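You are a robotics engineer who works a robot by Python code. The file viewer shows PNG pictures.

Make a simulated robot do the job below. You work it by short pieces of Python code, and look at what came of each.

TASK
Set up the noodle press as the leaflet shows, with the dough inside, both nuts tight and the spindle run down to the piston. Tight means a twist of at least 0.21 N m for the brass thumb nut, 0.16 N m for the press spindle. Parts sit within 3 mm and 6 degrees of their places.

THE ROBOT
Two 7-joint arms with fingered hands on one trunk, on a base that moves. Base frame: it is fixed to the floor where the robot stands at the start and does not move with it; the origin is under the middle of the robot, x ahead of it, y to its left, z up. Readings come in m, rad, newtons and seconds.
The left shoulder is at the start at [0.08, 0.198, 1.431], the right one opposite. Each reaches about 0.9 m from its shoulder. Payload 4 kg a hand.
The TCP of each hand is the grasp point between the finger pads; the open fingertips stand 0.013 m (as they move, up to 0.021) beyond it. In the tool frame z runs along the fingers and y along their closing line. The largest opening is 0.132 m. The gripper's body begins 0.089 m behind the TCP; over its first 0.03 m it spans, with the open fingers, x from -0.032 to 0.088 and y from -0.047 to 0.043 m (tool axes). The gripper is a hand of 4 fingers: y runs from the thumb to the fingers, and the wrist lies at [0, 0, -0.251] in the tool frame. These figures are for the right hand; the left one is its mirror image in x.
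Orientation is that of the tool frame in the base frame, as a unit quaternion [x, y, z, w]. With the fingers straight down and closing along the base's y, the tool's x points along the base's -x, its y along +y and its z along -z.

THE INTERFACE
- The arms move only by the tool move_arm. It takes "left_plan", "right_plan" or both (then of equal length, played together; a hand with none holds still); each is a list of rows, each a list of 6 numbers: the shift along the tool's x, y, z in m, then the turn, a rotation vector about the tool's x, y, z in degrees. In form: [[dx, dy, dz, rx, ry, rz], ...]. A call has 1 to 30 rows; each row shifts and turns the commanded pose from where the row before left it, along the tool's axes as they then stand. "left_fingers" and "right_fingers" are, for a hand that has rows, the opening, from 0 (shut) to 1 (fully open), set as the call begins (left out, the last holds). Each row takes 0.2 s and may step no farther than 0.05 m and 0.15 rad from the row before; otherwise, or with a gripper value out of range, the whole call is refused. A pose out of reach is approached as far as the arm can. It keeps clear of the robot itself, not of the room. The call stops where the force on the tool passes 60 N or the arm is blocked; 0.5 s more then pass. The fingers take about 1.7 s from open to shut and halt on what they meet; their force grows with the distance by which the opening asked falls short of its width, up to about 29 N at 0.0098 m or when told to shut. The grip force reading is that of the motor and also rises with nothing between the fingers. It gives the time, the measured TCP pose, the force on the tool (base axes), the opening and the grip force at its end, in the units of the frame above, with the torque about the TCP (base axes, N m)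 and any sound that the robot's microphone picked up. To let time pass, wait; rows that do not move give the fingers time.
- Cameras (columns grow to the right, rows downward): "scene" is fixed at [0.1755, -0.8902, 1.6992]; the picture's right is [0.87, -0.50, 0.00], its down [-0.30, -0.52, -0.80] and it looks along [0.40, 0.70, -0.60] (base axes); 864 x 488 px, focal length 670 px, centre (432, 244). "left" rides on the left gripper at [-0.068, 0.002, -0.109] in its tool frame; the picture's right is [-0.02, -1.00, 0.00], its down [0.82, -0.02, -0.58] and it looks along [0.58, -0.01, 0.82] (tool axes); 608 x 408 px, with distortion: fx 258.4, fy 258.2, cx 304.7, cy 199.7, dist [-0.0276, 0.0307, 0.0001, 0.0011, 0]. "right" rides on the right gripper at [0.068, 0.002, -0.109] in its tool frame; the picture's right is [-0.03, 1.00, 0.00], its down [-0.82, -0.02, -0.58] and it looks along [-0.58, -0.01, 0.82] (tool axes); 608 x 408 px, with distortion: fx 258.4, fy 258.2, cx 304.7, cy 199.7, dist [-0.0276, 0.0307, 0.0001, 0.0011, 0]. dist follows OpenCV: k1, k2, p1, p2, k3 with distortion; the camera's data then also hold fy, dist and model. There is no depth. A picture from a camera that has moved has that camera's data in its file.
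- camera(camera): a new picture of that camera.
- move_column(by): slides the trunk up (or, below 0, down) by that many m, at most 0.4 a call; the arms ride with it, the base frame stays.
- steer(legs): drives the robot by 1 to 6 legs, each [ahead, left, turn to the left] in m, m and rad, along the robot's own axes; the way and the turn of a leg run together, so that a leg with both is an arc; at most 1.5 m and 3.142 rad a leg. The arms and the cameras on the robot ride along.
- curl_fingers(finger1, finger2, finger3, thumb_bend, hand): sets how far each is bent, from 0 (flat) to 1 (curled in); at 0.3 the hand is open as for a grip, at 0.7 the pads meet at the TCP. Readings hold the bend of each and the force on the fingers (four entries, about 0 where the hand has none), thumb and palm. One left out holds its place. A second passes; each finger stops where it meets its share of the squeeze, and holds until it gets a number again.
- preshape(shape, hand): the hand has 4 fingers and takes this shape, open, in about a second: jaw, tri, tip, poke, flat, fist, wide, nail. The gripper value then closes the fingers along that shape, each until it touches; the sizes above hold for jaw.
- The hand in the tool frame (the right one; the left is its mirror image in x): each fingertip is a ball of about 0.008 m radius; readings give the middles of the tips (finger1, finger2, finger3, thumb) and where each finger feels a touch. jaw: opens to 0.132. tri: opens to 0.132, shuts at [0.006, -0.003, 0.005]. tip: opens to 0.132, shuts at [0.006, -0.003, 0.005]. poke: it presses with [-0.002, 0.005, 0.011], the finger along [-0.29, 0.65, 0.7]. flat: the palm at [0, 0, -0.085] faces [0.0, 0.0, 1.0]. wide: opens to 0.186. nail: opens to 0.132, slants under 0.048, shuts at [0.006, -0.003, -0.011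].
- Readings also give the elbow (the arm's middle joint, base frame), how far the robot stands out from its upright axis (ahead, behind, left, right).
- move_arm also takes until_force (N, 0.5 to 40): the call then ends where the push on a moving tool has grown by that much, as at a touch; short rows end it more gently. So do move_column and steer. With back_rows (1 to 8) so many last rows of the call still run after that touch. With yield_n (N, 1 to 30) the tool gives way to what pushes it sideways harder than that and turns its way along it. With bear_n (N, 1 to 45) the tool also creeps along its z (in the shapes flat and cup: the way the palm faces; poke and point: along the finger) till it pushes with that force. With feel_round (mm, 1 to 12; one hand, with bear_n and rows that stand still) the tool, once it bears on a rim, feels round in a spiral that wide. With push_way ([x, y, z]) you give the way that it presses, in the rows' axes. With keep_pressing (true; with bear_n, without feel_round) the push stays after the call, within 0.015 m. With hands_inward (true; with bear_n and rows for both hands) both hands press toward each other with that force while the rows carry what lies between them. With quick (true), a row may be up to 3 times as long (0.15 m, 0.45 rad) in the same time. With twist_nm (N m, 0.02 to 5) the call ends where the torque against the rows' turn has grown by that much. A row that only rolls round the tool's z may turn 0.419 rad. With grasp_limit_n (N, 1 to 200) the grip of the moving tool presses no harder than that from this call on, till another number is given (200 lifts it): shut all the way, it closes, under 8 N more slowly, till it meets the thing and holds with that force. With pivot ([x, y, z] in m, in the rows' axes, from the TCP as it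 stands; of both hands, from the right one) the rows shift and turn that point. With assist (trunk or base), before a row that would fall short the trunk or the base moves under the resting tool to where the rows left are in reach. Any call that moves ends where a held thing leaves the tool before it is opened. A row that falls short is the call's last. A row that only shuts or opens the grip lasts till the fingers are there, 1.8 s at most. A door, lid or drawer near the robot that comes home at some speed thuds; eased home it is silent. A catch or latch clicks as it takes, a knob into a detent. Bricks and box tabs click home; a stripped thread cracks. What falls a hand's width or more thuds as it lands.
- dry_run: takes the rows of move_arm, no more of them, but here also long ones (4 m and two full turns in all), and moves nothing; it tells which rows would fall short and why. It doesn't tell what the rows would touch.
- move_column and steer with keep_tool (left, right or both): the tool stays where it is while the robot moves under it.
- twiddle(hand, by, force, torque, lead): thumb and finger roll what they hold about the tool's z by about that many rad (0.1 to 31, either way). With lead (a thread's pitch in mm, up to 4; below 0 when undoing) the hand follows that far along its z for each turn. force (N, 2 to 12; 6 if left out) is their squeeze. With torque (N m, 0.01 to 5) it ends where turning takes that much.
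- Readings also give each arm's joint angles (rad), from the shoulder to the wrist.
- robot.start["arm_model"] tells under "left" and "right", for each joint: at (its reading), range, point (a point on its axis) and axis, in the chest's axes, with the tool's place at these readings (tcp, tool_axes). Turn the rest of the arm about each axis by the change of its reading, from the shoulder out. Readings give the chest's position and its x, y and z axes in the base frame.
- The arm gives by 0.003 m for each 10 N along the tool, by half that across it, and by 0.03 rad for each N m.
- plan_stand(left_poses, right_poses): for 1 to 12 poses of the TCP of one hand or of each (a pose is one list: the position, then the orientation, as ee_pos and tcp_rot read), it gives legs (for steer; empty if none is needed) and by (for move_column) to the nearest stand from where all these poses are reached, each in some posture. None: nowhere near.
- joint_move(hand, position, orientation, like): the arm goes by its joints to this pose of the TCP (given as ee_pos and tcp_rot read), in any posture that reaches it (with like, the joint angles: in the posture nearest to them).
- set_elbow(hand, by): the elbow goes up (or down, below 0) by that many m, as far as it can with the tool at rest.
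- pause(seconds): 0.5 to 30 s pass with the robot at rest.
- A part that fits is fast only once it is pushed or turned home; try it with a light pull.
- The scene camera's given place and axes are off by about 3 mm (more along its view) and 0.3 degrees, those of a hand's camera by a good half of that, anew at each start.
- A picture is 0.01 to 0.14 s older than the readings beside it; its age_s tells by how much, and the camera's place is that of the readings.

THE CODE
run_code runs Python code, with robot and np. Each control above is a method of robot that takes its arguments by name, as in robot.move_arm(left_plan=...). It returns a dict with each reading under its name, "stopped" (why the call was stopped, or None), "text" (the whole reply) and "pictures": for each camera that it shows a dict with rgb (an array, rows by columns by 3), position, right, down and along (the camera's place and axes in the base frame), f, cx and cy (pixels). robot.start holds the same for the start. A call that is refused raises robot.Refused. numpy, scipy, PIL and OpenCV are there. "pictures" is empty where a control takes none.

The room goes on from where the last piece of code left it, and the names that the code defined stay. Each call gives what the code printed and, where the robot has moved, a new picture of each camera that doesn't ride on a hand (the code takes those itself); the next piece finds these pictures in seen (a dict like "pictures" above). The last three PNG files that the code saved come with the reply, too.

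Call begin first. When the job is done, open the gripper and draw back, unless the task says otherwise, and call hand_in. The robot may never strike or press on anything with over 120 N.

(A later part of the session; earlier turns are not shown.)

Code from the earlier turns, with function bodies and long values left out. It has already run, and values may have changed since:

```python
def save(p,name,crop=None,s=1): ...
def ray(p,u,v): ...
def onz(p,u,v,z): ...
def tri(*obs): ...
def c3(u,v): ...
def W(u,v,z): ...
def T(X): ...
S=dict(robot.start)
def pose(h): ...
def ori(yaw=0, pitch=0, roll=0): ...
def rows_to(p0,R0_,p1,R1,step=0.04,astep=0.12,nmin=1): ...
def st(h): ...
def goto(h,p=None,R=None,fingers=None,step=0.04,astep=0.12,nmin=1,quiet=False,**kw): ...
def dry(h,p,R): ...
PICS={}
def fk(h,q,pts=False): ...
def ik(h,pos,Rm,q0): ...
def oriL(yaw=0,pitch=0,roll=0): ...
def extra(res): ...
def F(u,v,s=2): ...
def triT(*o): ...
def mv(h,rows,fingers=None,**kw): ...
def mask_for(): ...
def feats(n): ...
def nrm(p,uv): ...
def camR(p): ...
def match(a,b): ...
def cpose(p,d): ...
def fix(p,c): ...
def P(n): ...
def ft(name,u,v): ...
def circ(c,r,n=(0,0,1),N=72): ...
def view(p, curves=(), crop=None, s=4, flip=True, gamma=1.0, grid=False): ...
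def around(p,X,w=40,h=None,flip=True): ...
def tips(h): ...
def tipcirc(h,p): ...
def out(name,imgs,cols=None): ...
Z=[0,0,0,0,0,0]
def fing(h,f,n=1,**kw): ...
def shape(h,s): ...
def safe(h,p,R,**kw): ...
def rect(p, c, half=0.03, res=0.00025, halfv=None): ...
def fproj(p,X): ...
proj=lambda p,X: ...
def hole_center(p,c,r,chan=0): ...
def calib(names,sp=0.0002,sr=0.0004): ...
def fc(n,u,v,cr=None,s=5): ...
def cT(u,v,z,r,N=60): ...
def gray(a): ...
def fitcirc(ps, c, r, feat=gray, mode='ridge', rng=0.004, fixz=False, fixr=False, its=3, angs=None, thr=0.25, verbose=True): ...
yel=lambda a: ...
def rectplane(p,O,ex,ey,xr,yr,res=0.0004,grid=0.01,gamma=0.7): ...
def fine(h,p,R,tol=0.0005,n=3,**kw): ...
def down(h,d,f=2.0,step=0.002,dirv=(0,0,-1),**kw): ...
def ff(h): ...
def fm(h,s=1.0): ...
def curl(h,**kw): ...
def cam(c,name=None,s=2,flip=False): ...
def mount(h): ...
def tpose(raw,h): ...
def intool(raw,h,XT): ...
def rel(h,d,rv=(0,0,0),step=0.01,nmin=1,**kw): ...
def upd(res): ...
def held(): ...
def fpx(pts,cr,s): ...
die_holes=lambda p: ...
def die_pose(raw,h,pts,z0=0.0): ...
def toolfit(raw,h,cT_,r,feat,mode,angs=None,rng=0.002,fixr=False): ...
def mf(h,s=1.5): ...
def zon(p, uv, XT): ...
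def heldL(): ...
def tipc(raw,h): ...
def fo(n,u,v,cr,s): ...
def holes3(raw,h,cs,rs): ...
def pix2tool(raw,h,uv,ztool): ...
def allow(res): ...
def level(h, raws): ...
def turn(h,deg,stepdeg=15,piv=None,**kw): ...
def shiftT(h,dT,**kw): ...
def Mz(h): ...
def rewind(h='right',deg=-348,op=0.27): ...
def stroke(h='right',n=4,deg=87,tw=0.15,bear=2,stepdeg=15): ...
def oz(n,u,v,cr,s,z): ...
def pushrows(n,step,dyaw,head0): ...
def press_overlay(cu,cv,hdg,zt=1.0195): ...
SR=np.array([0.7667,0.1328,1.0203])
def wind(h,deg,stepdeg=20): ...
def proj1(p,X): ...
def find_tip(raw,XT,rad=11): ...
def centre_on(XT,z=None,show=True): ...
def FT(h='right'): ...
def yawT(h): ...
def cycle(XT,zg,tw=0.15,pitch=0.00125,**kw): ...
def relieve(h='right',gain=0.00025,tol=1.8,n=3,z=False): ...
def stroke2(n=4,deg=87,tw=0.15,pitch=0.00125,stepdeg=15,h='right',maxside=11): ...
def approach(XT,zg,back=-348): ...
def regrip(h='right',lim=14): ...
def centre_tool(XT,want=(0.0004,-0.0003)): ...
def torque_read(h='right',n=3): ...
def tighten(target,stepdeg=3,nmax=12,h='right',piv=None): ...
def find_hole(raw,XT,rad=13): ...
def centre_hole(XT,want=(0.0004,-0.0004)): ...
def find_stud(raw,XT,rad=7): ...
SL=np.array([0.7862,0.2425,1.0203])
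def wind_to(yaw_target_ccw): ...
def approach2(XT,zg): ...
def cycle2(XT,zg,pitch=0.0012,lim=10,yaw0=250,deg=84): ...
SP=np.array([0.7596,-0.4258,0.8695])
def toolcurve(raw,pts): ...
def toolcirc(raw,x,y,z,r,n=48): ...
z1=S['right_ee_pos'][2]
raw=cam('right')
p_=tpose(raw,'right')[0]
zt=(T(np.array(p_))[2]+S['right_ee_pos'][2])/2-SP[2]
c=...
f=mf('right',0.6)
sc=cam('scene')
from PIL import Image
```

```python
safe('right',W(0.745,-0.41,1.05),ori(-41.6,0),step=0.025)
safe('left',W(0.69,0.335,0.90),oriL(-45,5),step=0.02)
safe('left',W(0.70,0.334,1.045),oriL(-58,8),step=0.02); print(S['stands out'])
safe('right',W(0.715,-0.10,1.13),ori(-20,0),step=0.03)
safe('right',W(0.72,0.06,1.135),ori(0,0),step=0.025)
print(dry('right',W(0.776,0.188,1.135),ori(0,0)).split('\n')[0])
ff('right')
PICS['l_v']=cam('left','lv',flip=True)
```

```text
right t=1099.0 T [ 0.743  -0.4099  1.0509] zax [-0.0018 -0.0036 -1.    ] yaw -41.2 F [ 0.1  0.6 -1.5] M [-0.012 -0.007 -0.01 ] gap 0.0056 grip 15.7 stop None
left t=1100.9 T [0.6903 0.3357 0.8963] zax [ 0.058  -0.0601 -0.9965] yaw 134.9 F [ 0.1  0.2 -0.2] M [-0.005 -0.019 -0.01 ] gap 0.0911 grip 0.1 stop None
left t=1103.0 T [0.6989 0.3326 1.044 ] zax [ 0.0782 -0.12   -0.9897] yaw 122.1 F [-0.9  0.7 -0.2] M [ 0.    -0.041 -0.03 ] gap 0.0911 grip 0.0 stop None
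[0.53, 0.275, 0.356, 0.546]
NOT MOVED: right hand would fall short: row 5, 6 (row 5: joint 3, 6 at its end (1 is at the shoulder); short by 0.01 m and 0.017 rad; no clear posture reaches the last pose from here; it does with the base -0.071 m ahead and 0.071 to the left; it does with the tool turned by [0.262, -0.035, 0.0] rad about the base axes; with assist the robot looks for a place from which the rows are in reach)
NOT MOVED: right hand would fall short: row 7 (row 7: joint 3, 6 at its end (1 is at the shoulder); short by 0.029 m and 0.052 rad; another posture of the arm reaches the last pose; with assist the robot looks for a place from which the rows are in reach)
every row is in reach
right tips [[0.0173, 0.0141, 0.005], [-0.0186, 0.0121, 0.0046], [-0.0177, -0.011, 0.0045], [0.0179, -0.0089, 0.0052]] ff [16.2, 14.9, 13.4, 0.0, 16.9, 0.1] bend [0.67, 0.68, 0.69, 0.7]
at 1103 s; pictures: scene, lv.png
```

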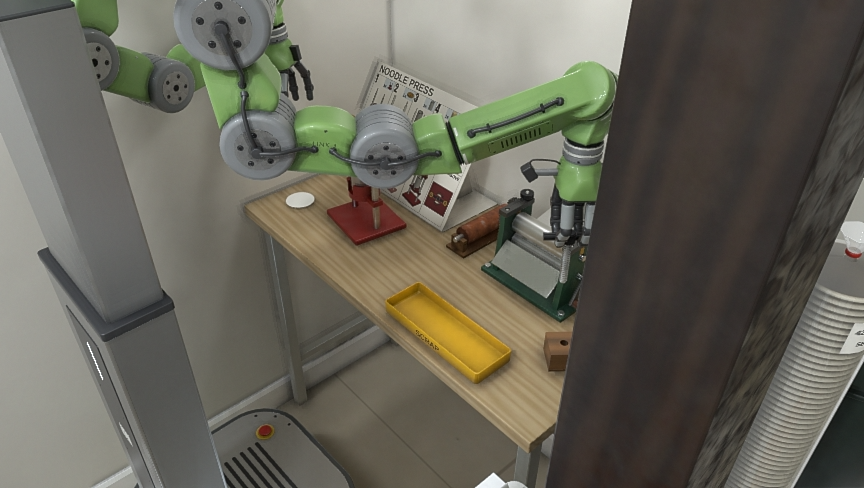

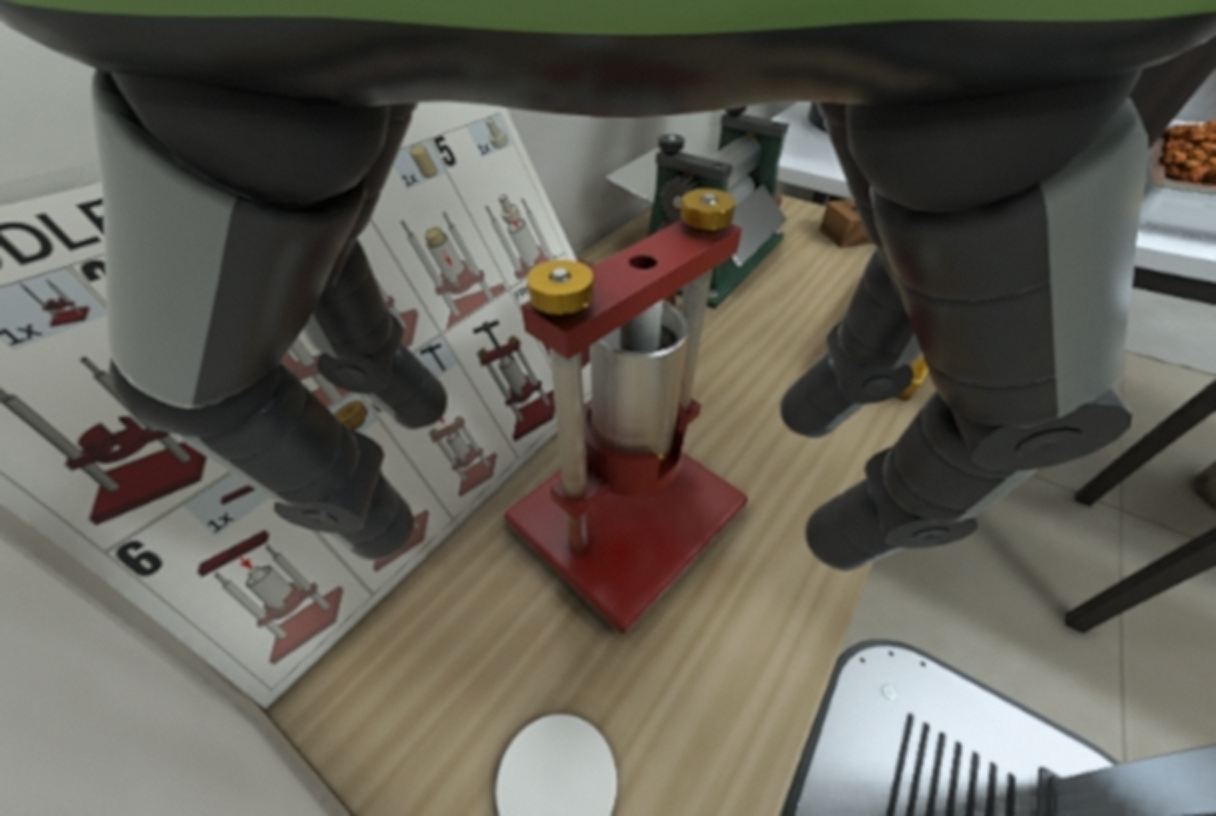

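```python
safe('right',W(0.80,-0.15,1.10),ori(-20,0),step=0.03)
safe('right',W(0.805,0.04,1.14),ori(0,0),step=0.025)
ff('right')
print(dry('right',W(0.776,0.188,1.14),ori(0,0)).split('\n')[0])
PICS['l_v']=cam('left'); sc=cam('scene')
Image.fromarray(sc['rgb'][40:180,330:450]).resize((840,980),Image.BICUBIC).save('sc.png')
```

```text
right t=1106.0 T [ 0.8025 -0.1495  1.0992] zax [ 0.  0. -1.] yaw -20.2 F [ 0.   0.  -1.2] M [ 0.005 -0.022  0.02 ] gap 0.0057 grip 16.2 stop None
right t=1108.2 T [0.8041 0.0393 1.1422] zax [ 0.0024  0.0037 -1.    ] yaw 0.4 F [-0.4  1.  -1.2] M [-0.036 -0.022  0.03 ] gap 0.0057 grip 16.3 stop None
right tips [[0.0178, 0.013, 0.0039], [-0.0188, 0.0123, 0.0042], [-0.0177, -0.011, 0.0045], [0.019, -0.009, 0.0059]] ff [15.1, 13.9, 13.3, 0.0, 15.0, 0.0] bend [0.67, 0.68, 0.69, 0.7]
every row is in reach
at 1108 s; pictures: scene, sc.png
```

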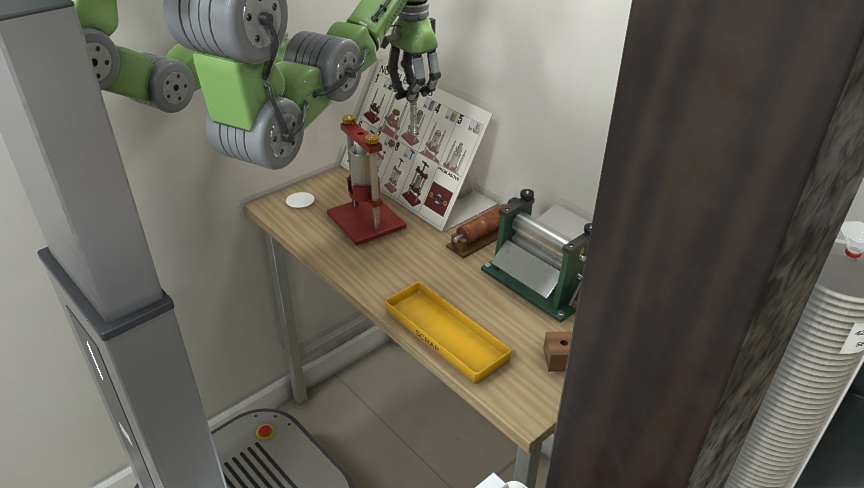

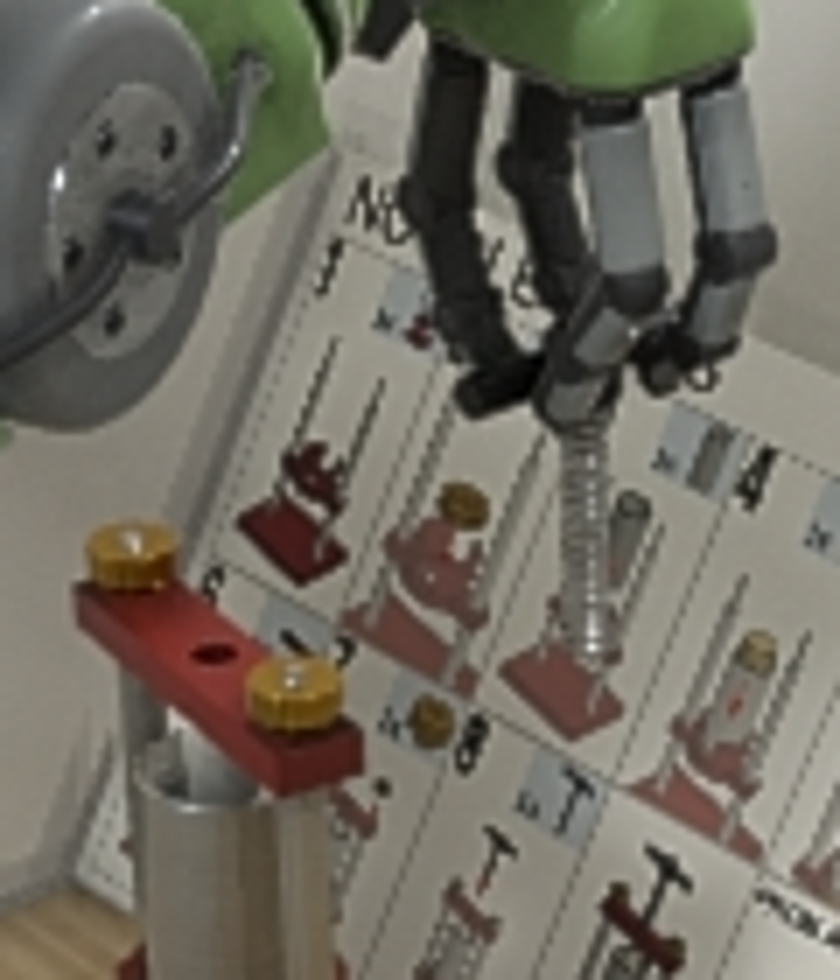

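```python
HC=np.array([0.7756,0.1872,1.0015])
safe('right',W(HC[0],HC[1]-0.002,1.14),ori(0,0),step=0.02)
down('right',0.022,2.0,0.003)
PICS['l_w0']=cam('left'); PICS['r_w0']=cam('right')
crl=(280,50,365,160)
out('v',[view(P('l_w0'),[cT(HC[0],HC[1],HC[2],0.0072)],crl,9),view(P('r_w0'),[cT(HC[0],HC[1],HC[2],0.0072)],(240,140,370,350),4.7)],2)
```

```text
right t=1110.8 T [0.776  0.1853 1.1374] zax [-0.0022 -0.0017 -1.    ] yaw -0.3 F [-0.5 -0.4 -1.3] M [ 0.027 -0.017 -0.01 ] gap 0.0057 grip 16.0 stop None
right t=1112.8 T [0.7761 0.1858 1.117 ] zax [-0.0022 -0.0017 -1.    ] yaw -0.3 F [-1.1 -0.6 -1.1] M [-0.007  0.012 -0.02 ] gap 0.0056 grip 15.8 stop None
at 1113 s; pictures: scene, v.png
```

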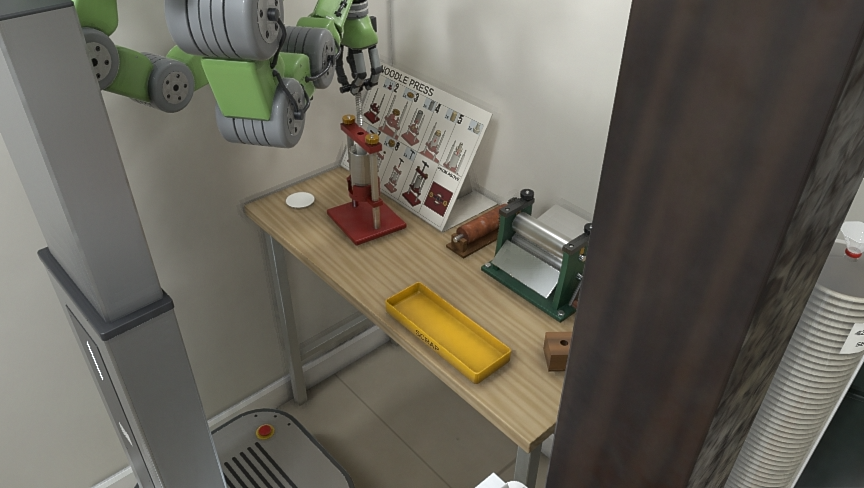

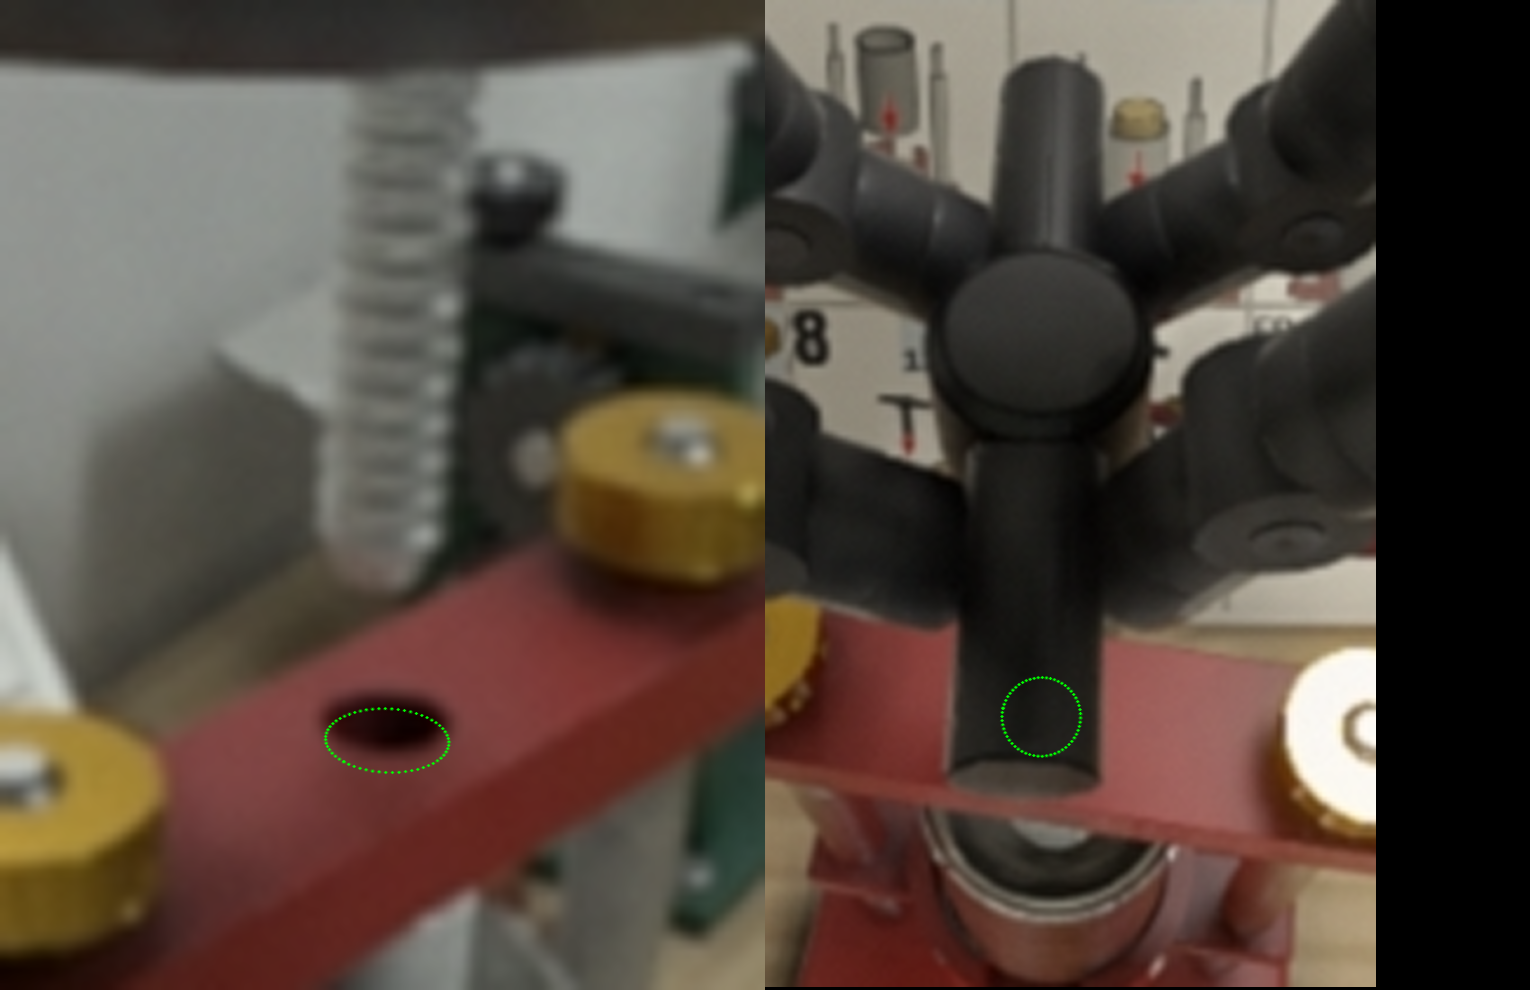

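```python
recs={0:(PICS['l_w0'],PICS['r_w0'])}
for yw,dg in ((90,-90),(180,-90),(245,-65)):
    r=wind('right',dg,15); st('right')
    if r['stopped']: break
    PICS['l_w%d'%yw]=cam('left'); PICS['r_w%d'%yw]=cam('right')
crl=(300,50,345,145)
ims=[]
for yw in (0,90,180,245):
    ims.append(view(P('l_w%d'%yw),[np.linspace(W(HC[0],HC[1],1.0),W(HC[0],HC[1],1.08),25)],crl,10))
out('v',ims,4)
print(S["right joints allow a turn about the tool's z of"])
```

```text
right t=1114.5 T [0.7765 0.1852 1.1169] zax [-0.0051 -0.0065 -1.    ] yaw 89.6 F [ 0.5  1.2 -1.3] M [ 0.017 -0.014  0.03 ] gap 0.0057 grip 16.5 stop None
right t=1117.0 T [0.7765 0.1842 1.1149] zax [-0.0005 -0.004  -1.    ] yaw 179.6 F [ 0.4  0.  -1. ] M [ 0.01  -0.002  0.   ] gap 0.0057 grip 16.0 stop None
right t=1118.3 T [0.7748 0.1844 1.1178] zax [-0.001  -0.0071 -1.    ] yaw -115.3 F [ 0.3 -0.6 -0.9] M [-0.022 -0.005 -0.03 ] gap 0.0057 grip 16.1 stop None
[6.283, 0.0]
at 1118 s; pictures: scene, v.png
```

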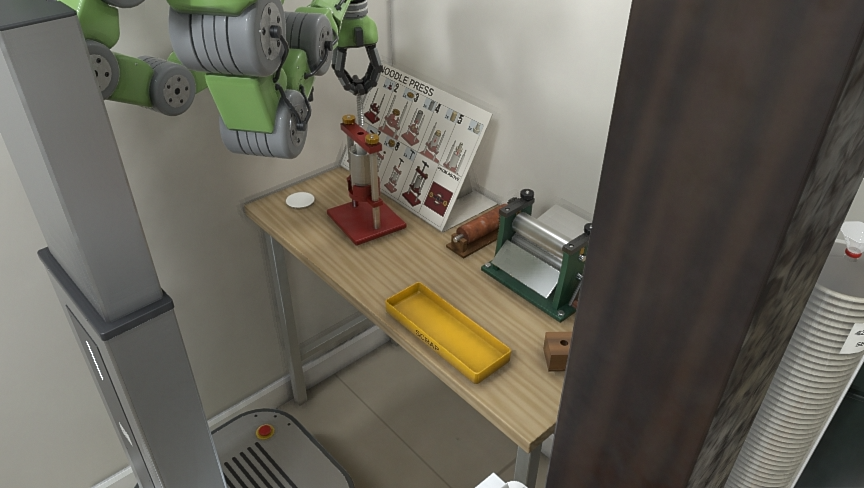

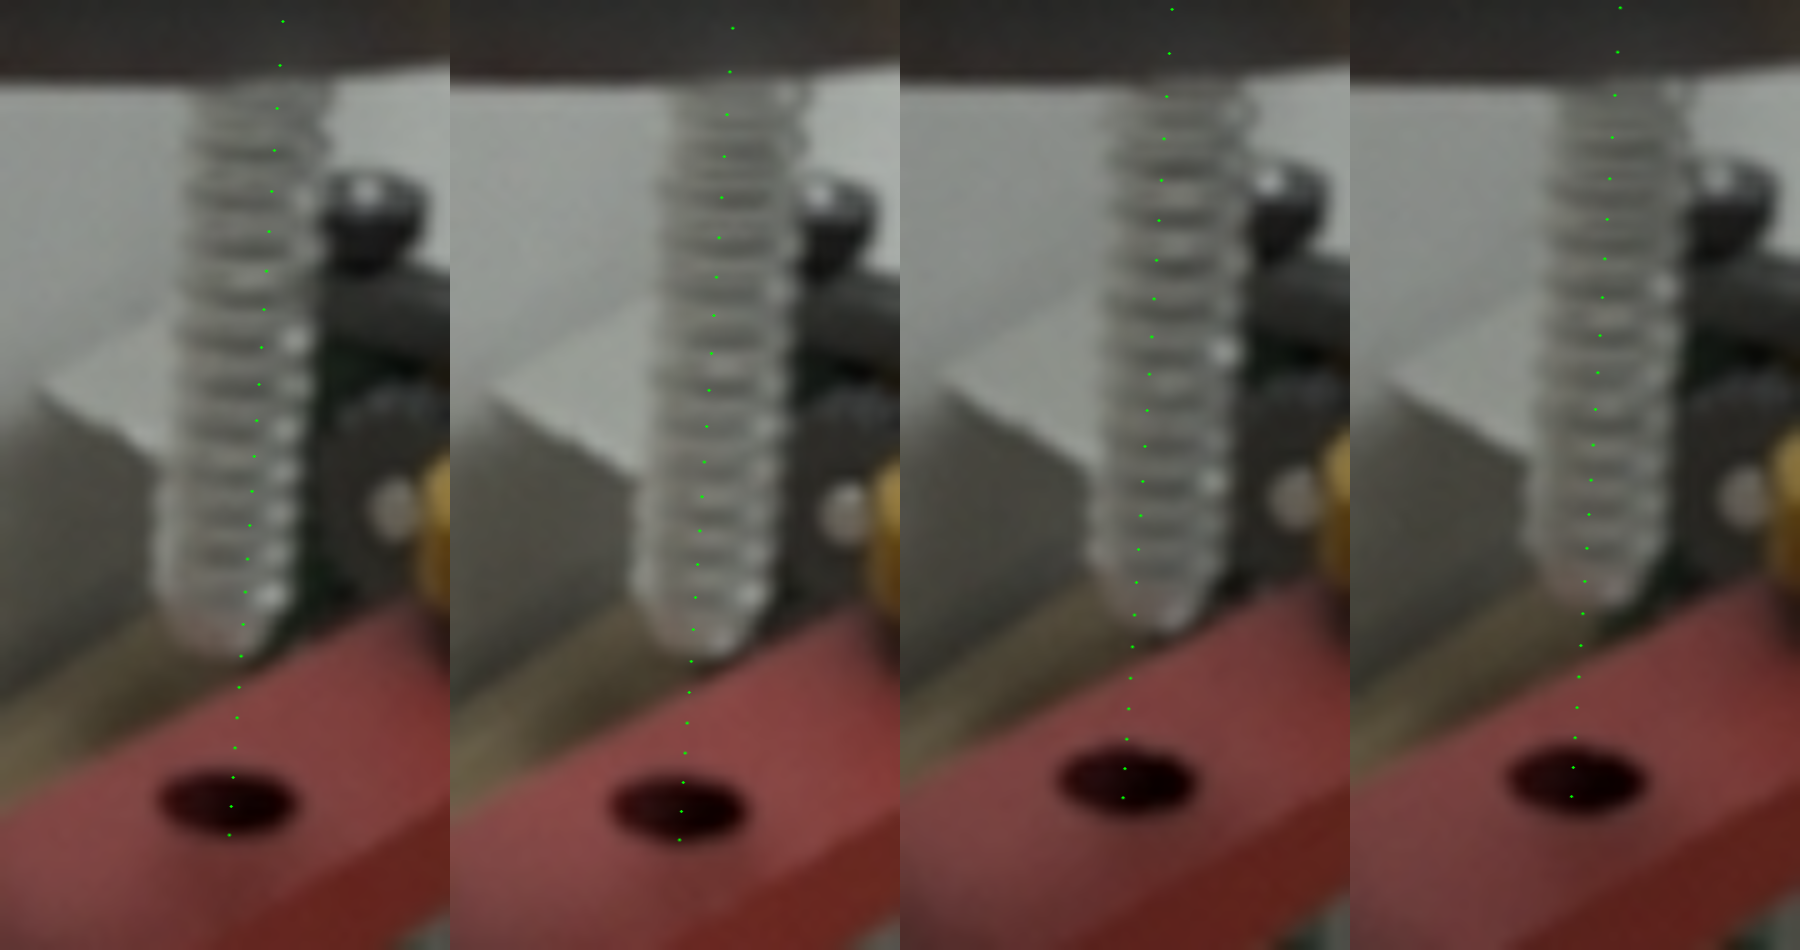

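```python
HC=np.array([0.7758,0.1867,1.0015])
shiftT('right',(-0.0008,0.0036,-0.005))
shiftT('right',(0,0,-0.005)); st('right')
shiftT('right',(0,0,-0.004)); st('right')
PICS['l_x']=cam('left'); PICS['r_x']=cam('right')
sc=cam('scene')
Image.fromarray(sc['rgb'][100:150,340:385]).resize((720,800),Image.BICUBIC).save('sc.png')
out('v',[view(P('l_x'),[np.linspace(W(HC[0],HC[1],1.0),W(HC[0],HC[1],1.08),25)],(300,70,345,145),12),view(P('r_x'),[cT(HC[0],HC[1],HC[2],0.0072),cT(SR[0],SR[1],1.0203,0.003),cT(SL[0],SL[1],1.0203,0.003)],(240,140,370,408),3.4)],2)
```

```text
right t=1119.4 T [0.775  0.1897 1.106 ] zax [-0.0019 -0.0053 -1.    ] yaw -115.5 F [-0.  -0.1 -1.5] M [ 0.007 -0.012 -0.01 ] gap 0.0057 grip 16.3 stop None
right t=1120.0 T [0.7749 0.1897 1.1018] zax [-0.0019 -0.0053 -1.    ] yaw -115.5 F [ 0.   0.5 -0.8] M [ 0.01  -0.002  0.03 ] gap 0.0057 grip 15.4 stop None
at 1120 s; pictures: scene, sc.png, v.png
```

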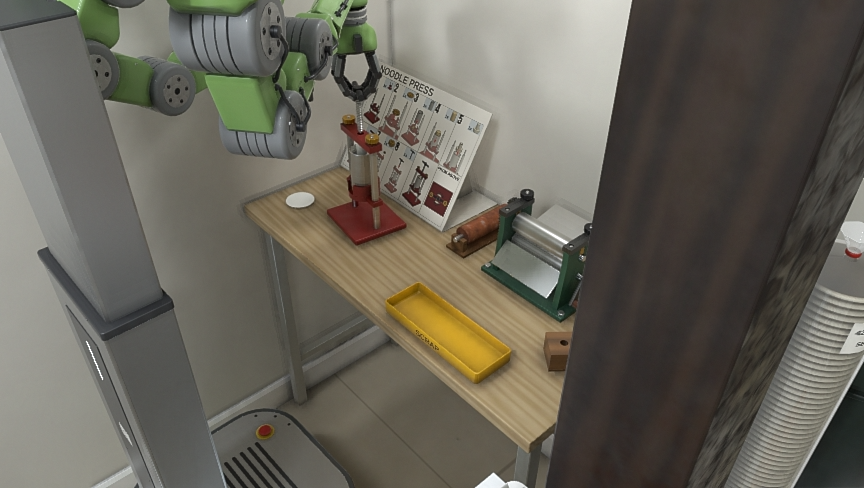

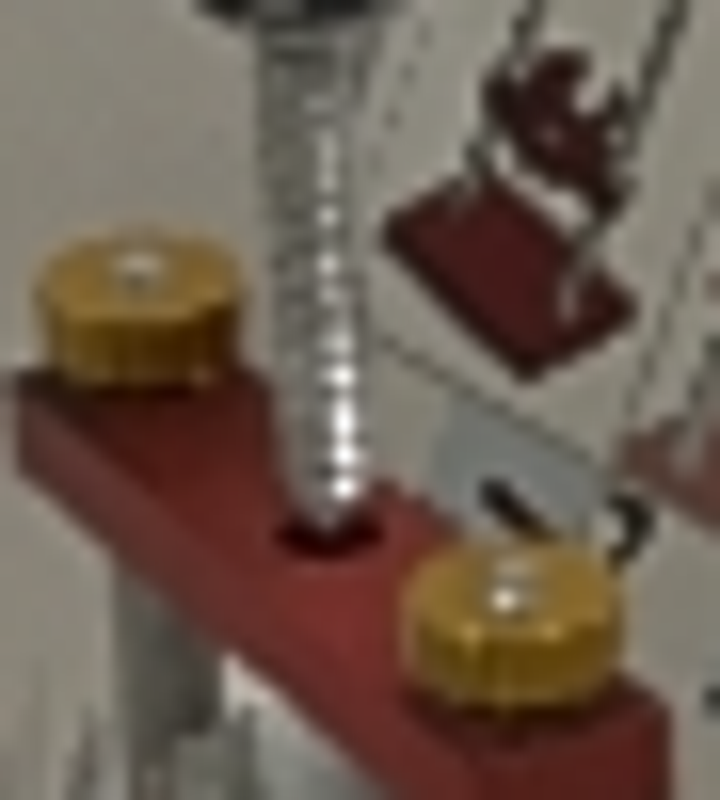

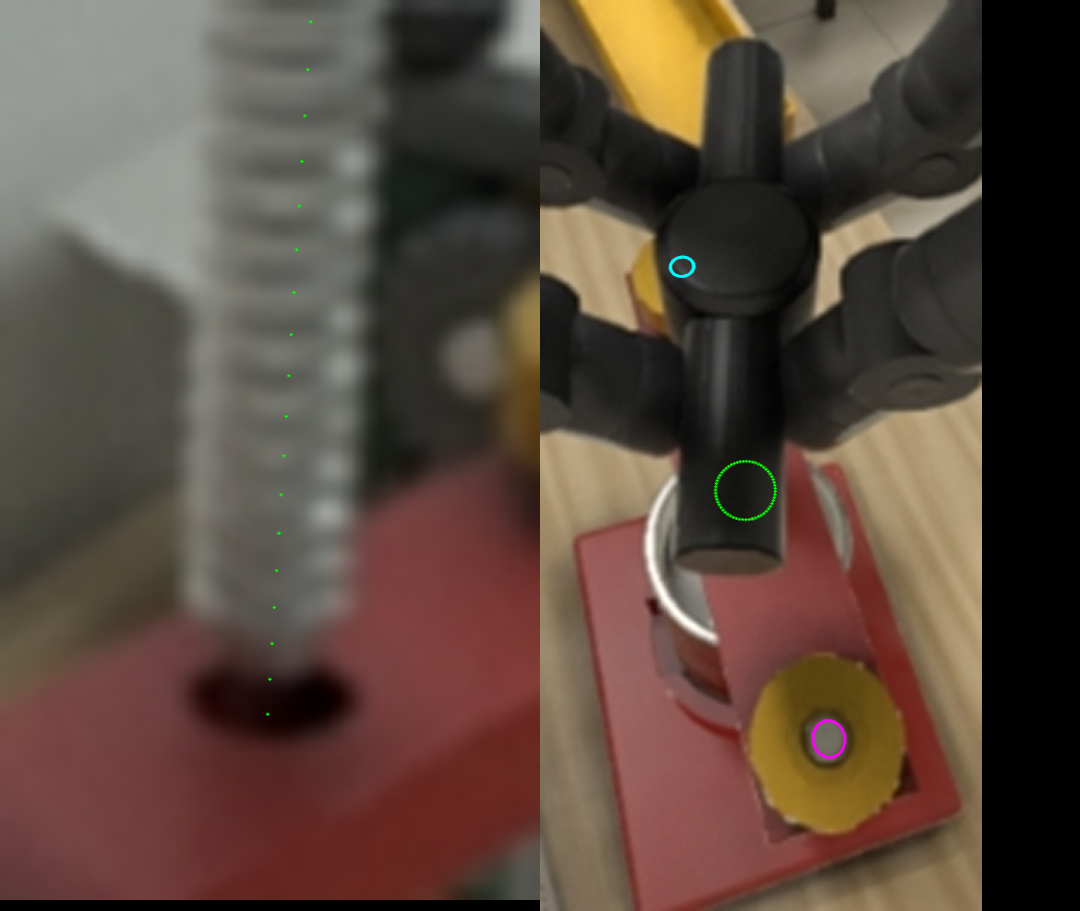

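```python
f0=mf('right',0.8)
down('right',0.022,2.0,0.001)
f=mf('right',0.8); ff('right')
PICS['l_x']=cam('left')
out('v',[view(P('l_x'),[np.linspace(W(HC[0],HC[1],1.0),W(HC[0],HC[1],1.08),25)],(295,70,350,180),9)])
```

```text
mean F(T) [ 0.38  0.18 -1.4 ] M [ 0.    0.   -0.02]
  >> ["stopped in row 5 (right hand): the force on the tool changed by as much as was asked; the commanded pose now lies on the row's line, as far along as the tool got"]
right t=1122.3 T [0.7756 0.1871 1.0992] zax [-0.0019 -0.0053 -1.    ] yaw -115.5 F [-0.2  0.3 -1.4] M [0.019 0.037 0.01 ] gap 0.0017 grip 15.5 stop stopped in row 5 (right hand): the force on the tool changed by as much as was asked; the commanded pose now lies on the row's line, as far along as the tool got
mean F(T) [ 0.21  0.04 -1.32] M [-0.01   0.002 -0.01 ]
right tips [[0.0183, 0.0056, 0.0028], [-0.0183, 0.0028, 0.0007], [-0.0175, -0.0029, 0.0024], [0.018, -0.0035, 0.0032]] ff [0.0, 0.0, 0.1, 0.0, 0.0, 0.0] bend [0.71, 0.73, 0.73, 0.72]
at 1123 s; pictures: scene, v.png
```

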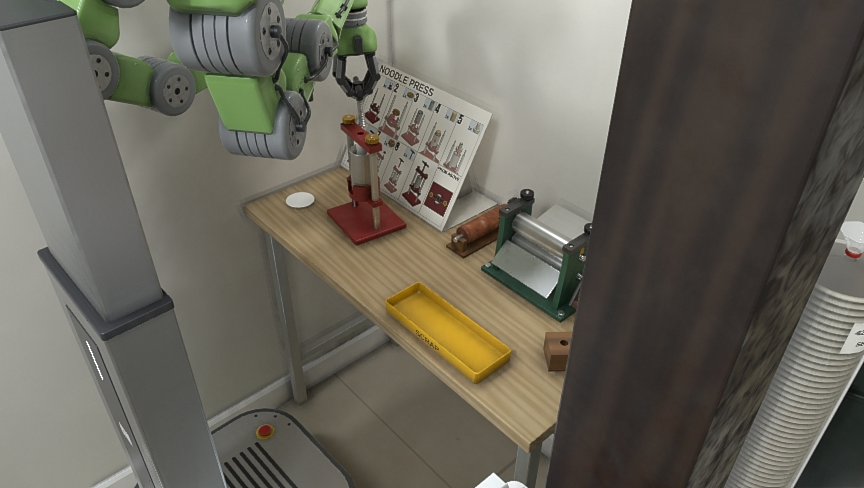

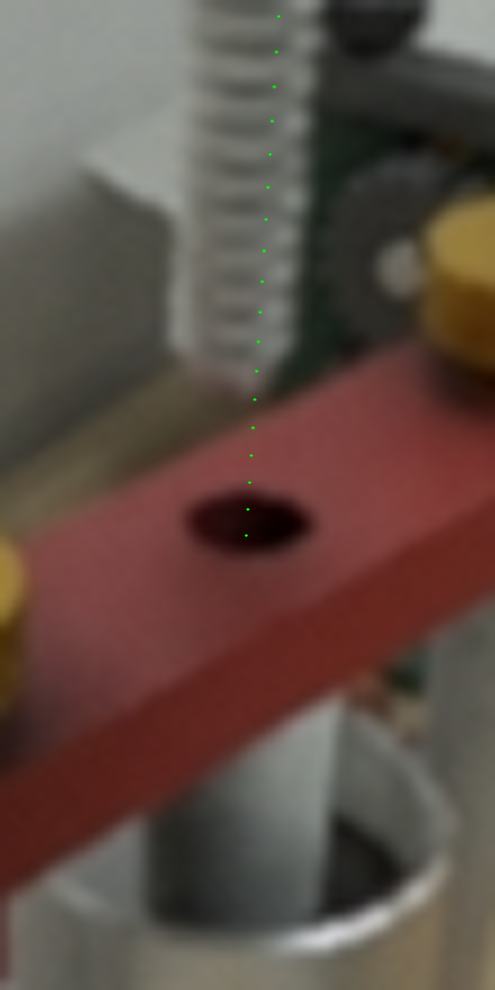

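```python
PICS['r_x']=cam('right')
sc=cam('scene')
Image.fromarray(sc['rgb'][40:150,325:395]).resize((630,990),Image.BICUBIC).save('sc.png')
out('v',[view(P('r_x'),[],(220,90,390,380),3.4,gamma=0.7)])
```

```text
at 1123 s; pictures: sc.png, v.png
```

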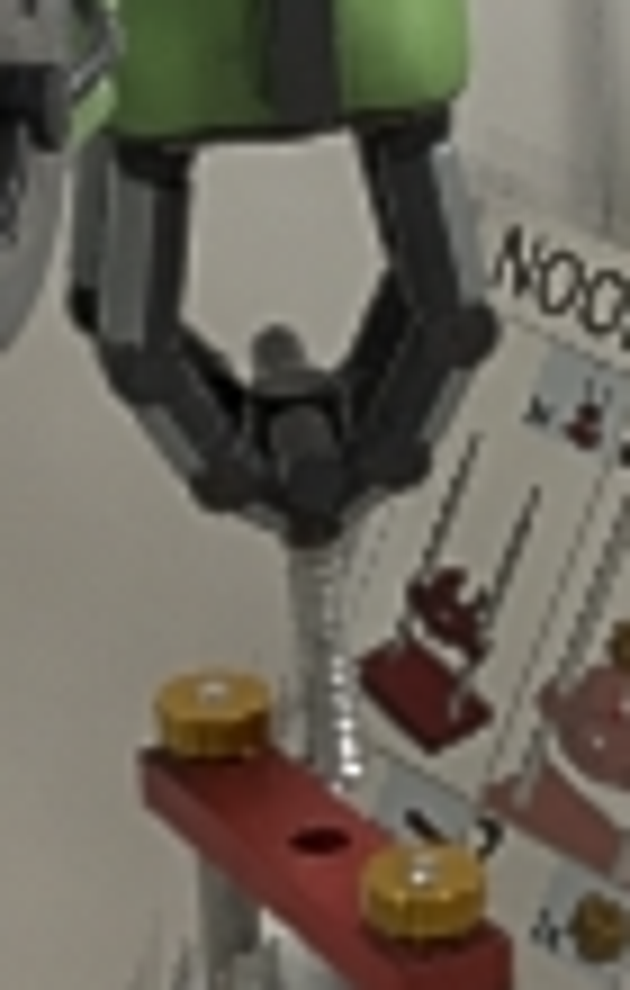

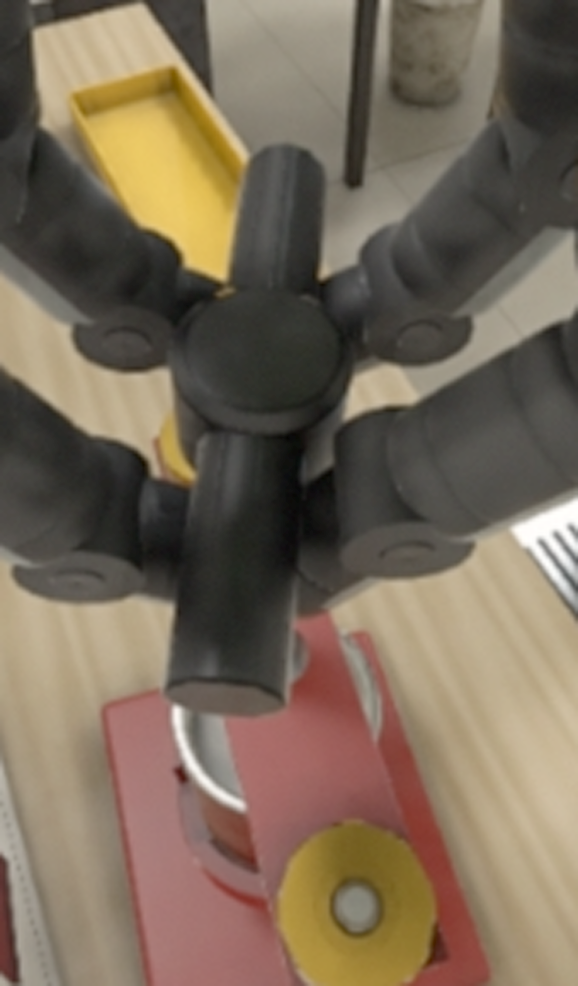

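```python
shiftT('right',(-0.0036,0.001,-0.002))
mv('right',[[0,0,0.0015,0,0,0]]*6,None,until_force=1.5); st('right')
PICS['l_x']=cam('left')
sc=cam('scene')
def showsc(sc): Image.fromarray(sc['rgb'][85:150,340:385]).resize((630,910),Image.BICUBIC).save('sc.png')
showsc(sc)
vl=np.linspace(W(HC[0],HC[1],1.0),W(HC[0],HC[1],1.08),25)
out('v',[view(P('l_x'),[vl],(300,60,345,145),11)])
```

```text
right t=1125.2 T [0.7721 0.1891 1.088 ] zax [-0.0019 -0.0053 -1.    ] yaw -115.5 F [ 0.6 -0.5 -1.2] M [ 0.029 -0.007 -0.01 ] gap 0.0015 grip 16.0 stop None
at 1125 s; pictures: scene, sc.png, v.png
```

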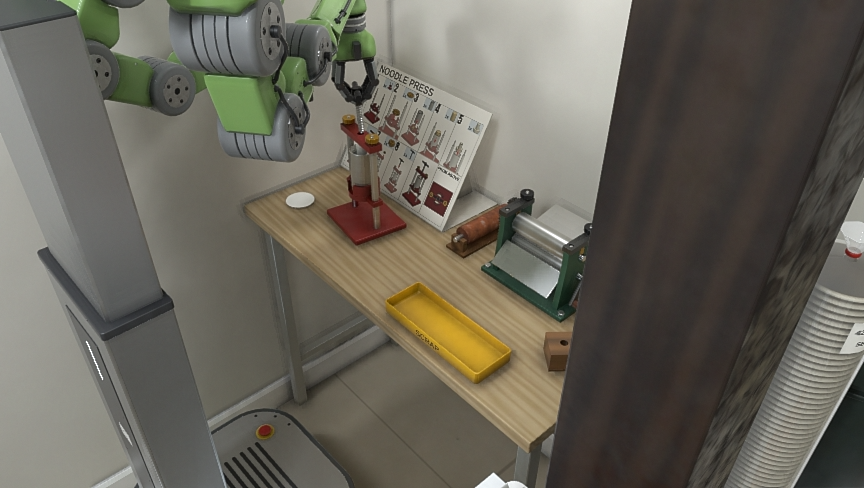

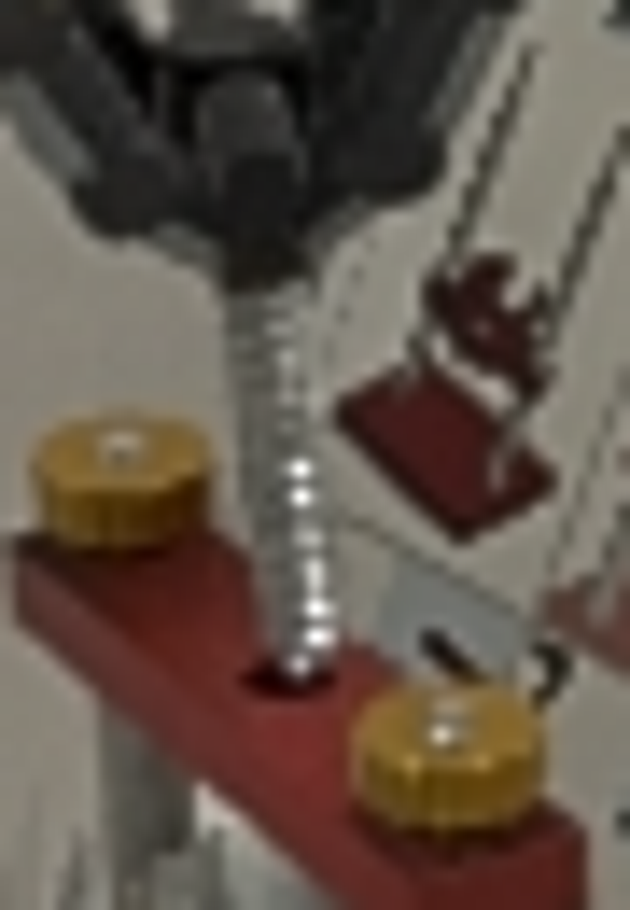

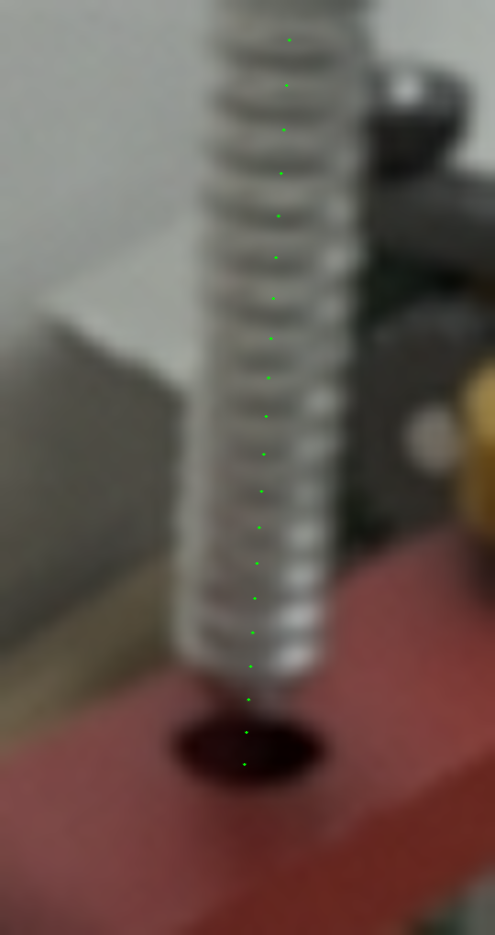

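```python
shiftT('right',(-0.0008,0.0005,0))
for k in range(10):
    mv('right',[[0,0,0.001,0,0,0]]*2,None)
    f=mf('right',0.8); print(k,np.round(T(np.array(S['right_ee_pos'])),4))
    if f[2]>-0.6: break
PICS['l_x']=cam('left'); PICS['r_x']=cam('right')
showsc(cam('scene'))
out('v',[view(P('l_x'),[vl],(295,60,350,180),8),view(P('r_x'),[],(220,90,390,380),3.3,gamma=0.7)],2)
```

```text
mean F(T) [-0.06 -0.15 -1.28] M [-0.021 -0.046 -0.01 ]
0 [0.7692 0.1891 1.0865]
mean F(T) [ 1.7  -1.21 -0.97] M [ 0.    0.   -0.02]
1 [0.7709 0.1893 1.0833]
mean F(T) [-0.46 -0.94 -0.33] M [ 0.002  0.01  -0.01 ]
2 [0.7696 0.1897 1.082 ]
at 1130 s; pictures: scene, sc.png, v.png
```

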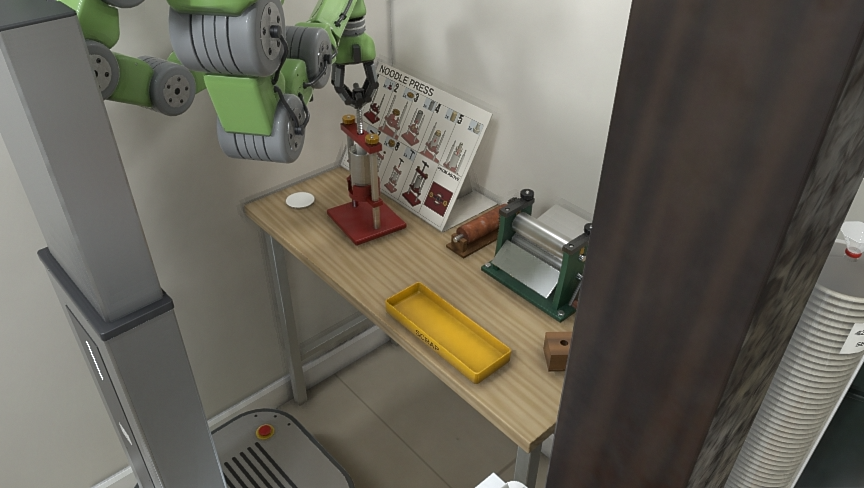

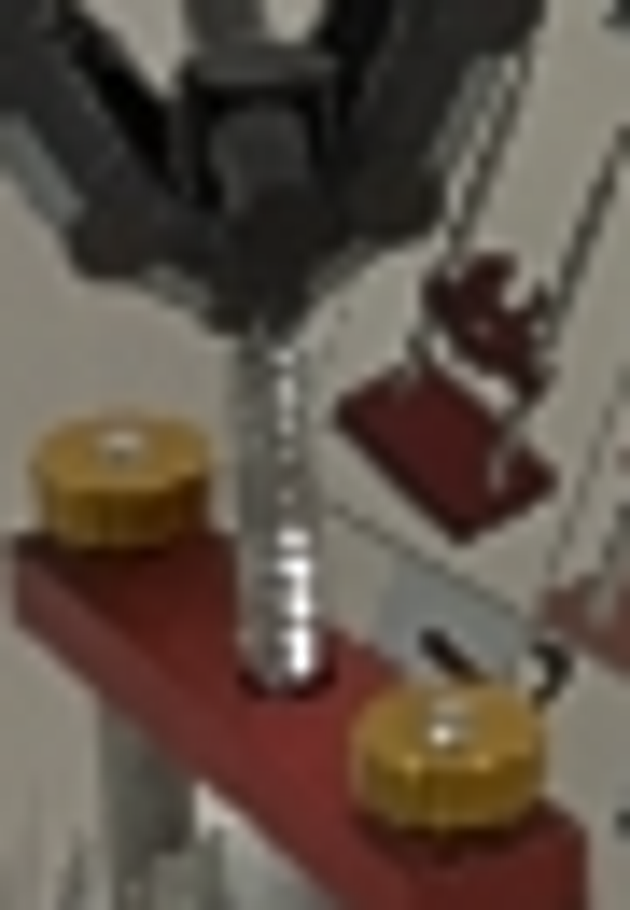

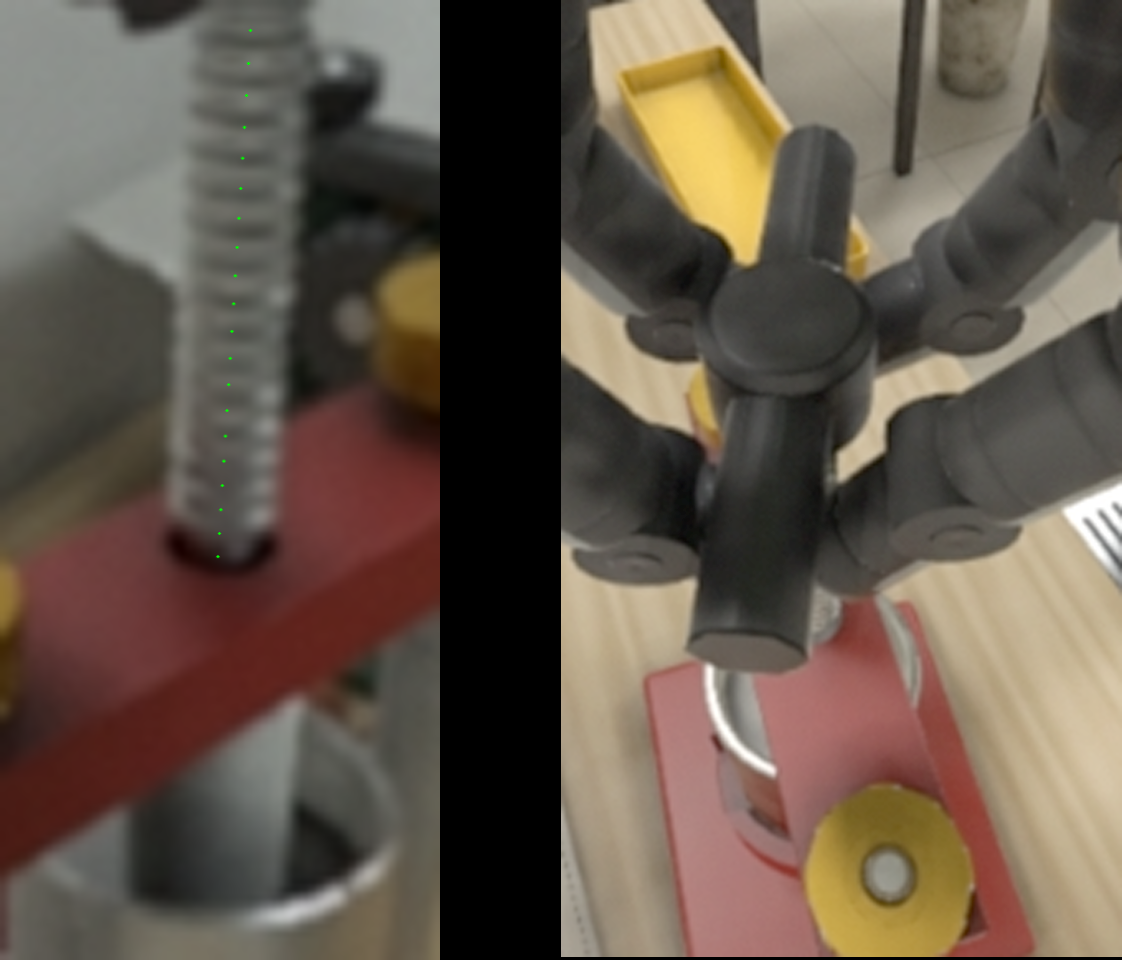

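```python
crx=(220,90,390,380)
for z in (1.099,1.102,1.105):
    print(z,oz('r_x',229,312,crx,3.3,z))
X=oz('r_x',229,312,crx,3.3,1.102)
st('right')
c=[cT(X[0],X[1],1.102,0.0102),cT(X[0],X[1],1.099,0.0115),cT(HC[0],HC[1],1.102,0.0102),cT(HC[0],HC[1],1.0015,0.0072),cT(SL[0],SL[1],1.0203,0.003)]
out('v',[view(P('r_x'),c,(240,120,360,380),5,gamma=0.7)])
```

```text
1.099 [0.7725 0.181  1.099 ]
1.102 [0.7735 0.1834 1.102 ]
1.105 [0.7745 0.1859 1.105 ]
right t=1130.5 T [0.7696 0.1897 1.082 ] zax [-0.0019 -0.0053 -1.    ] yaw -115.5 F [-0.4 -0.6  0.2] M [ 0.002  0.01  -0.01 ] gap 0.0015 grip 15.9 stop None
at 1130 s; pictures: v.png
```

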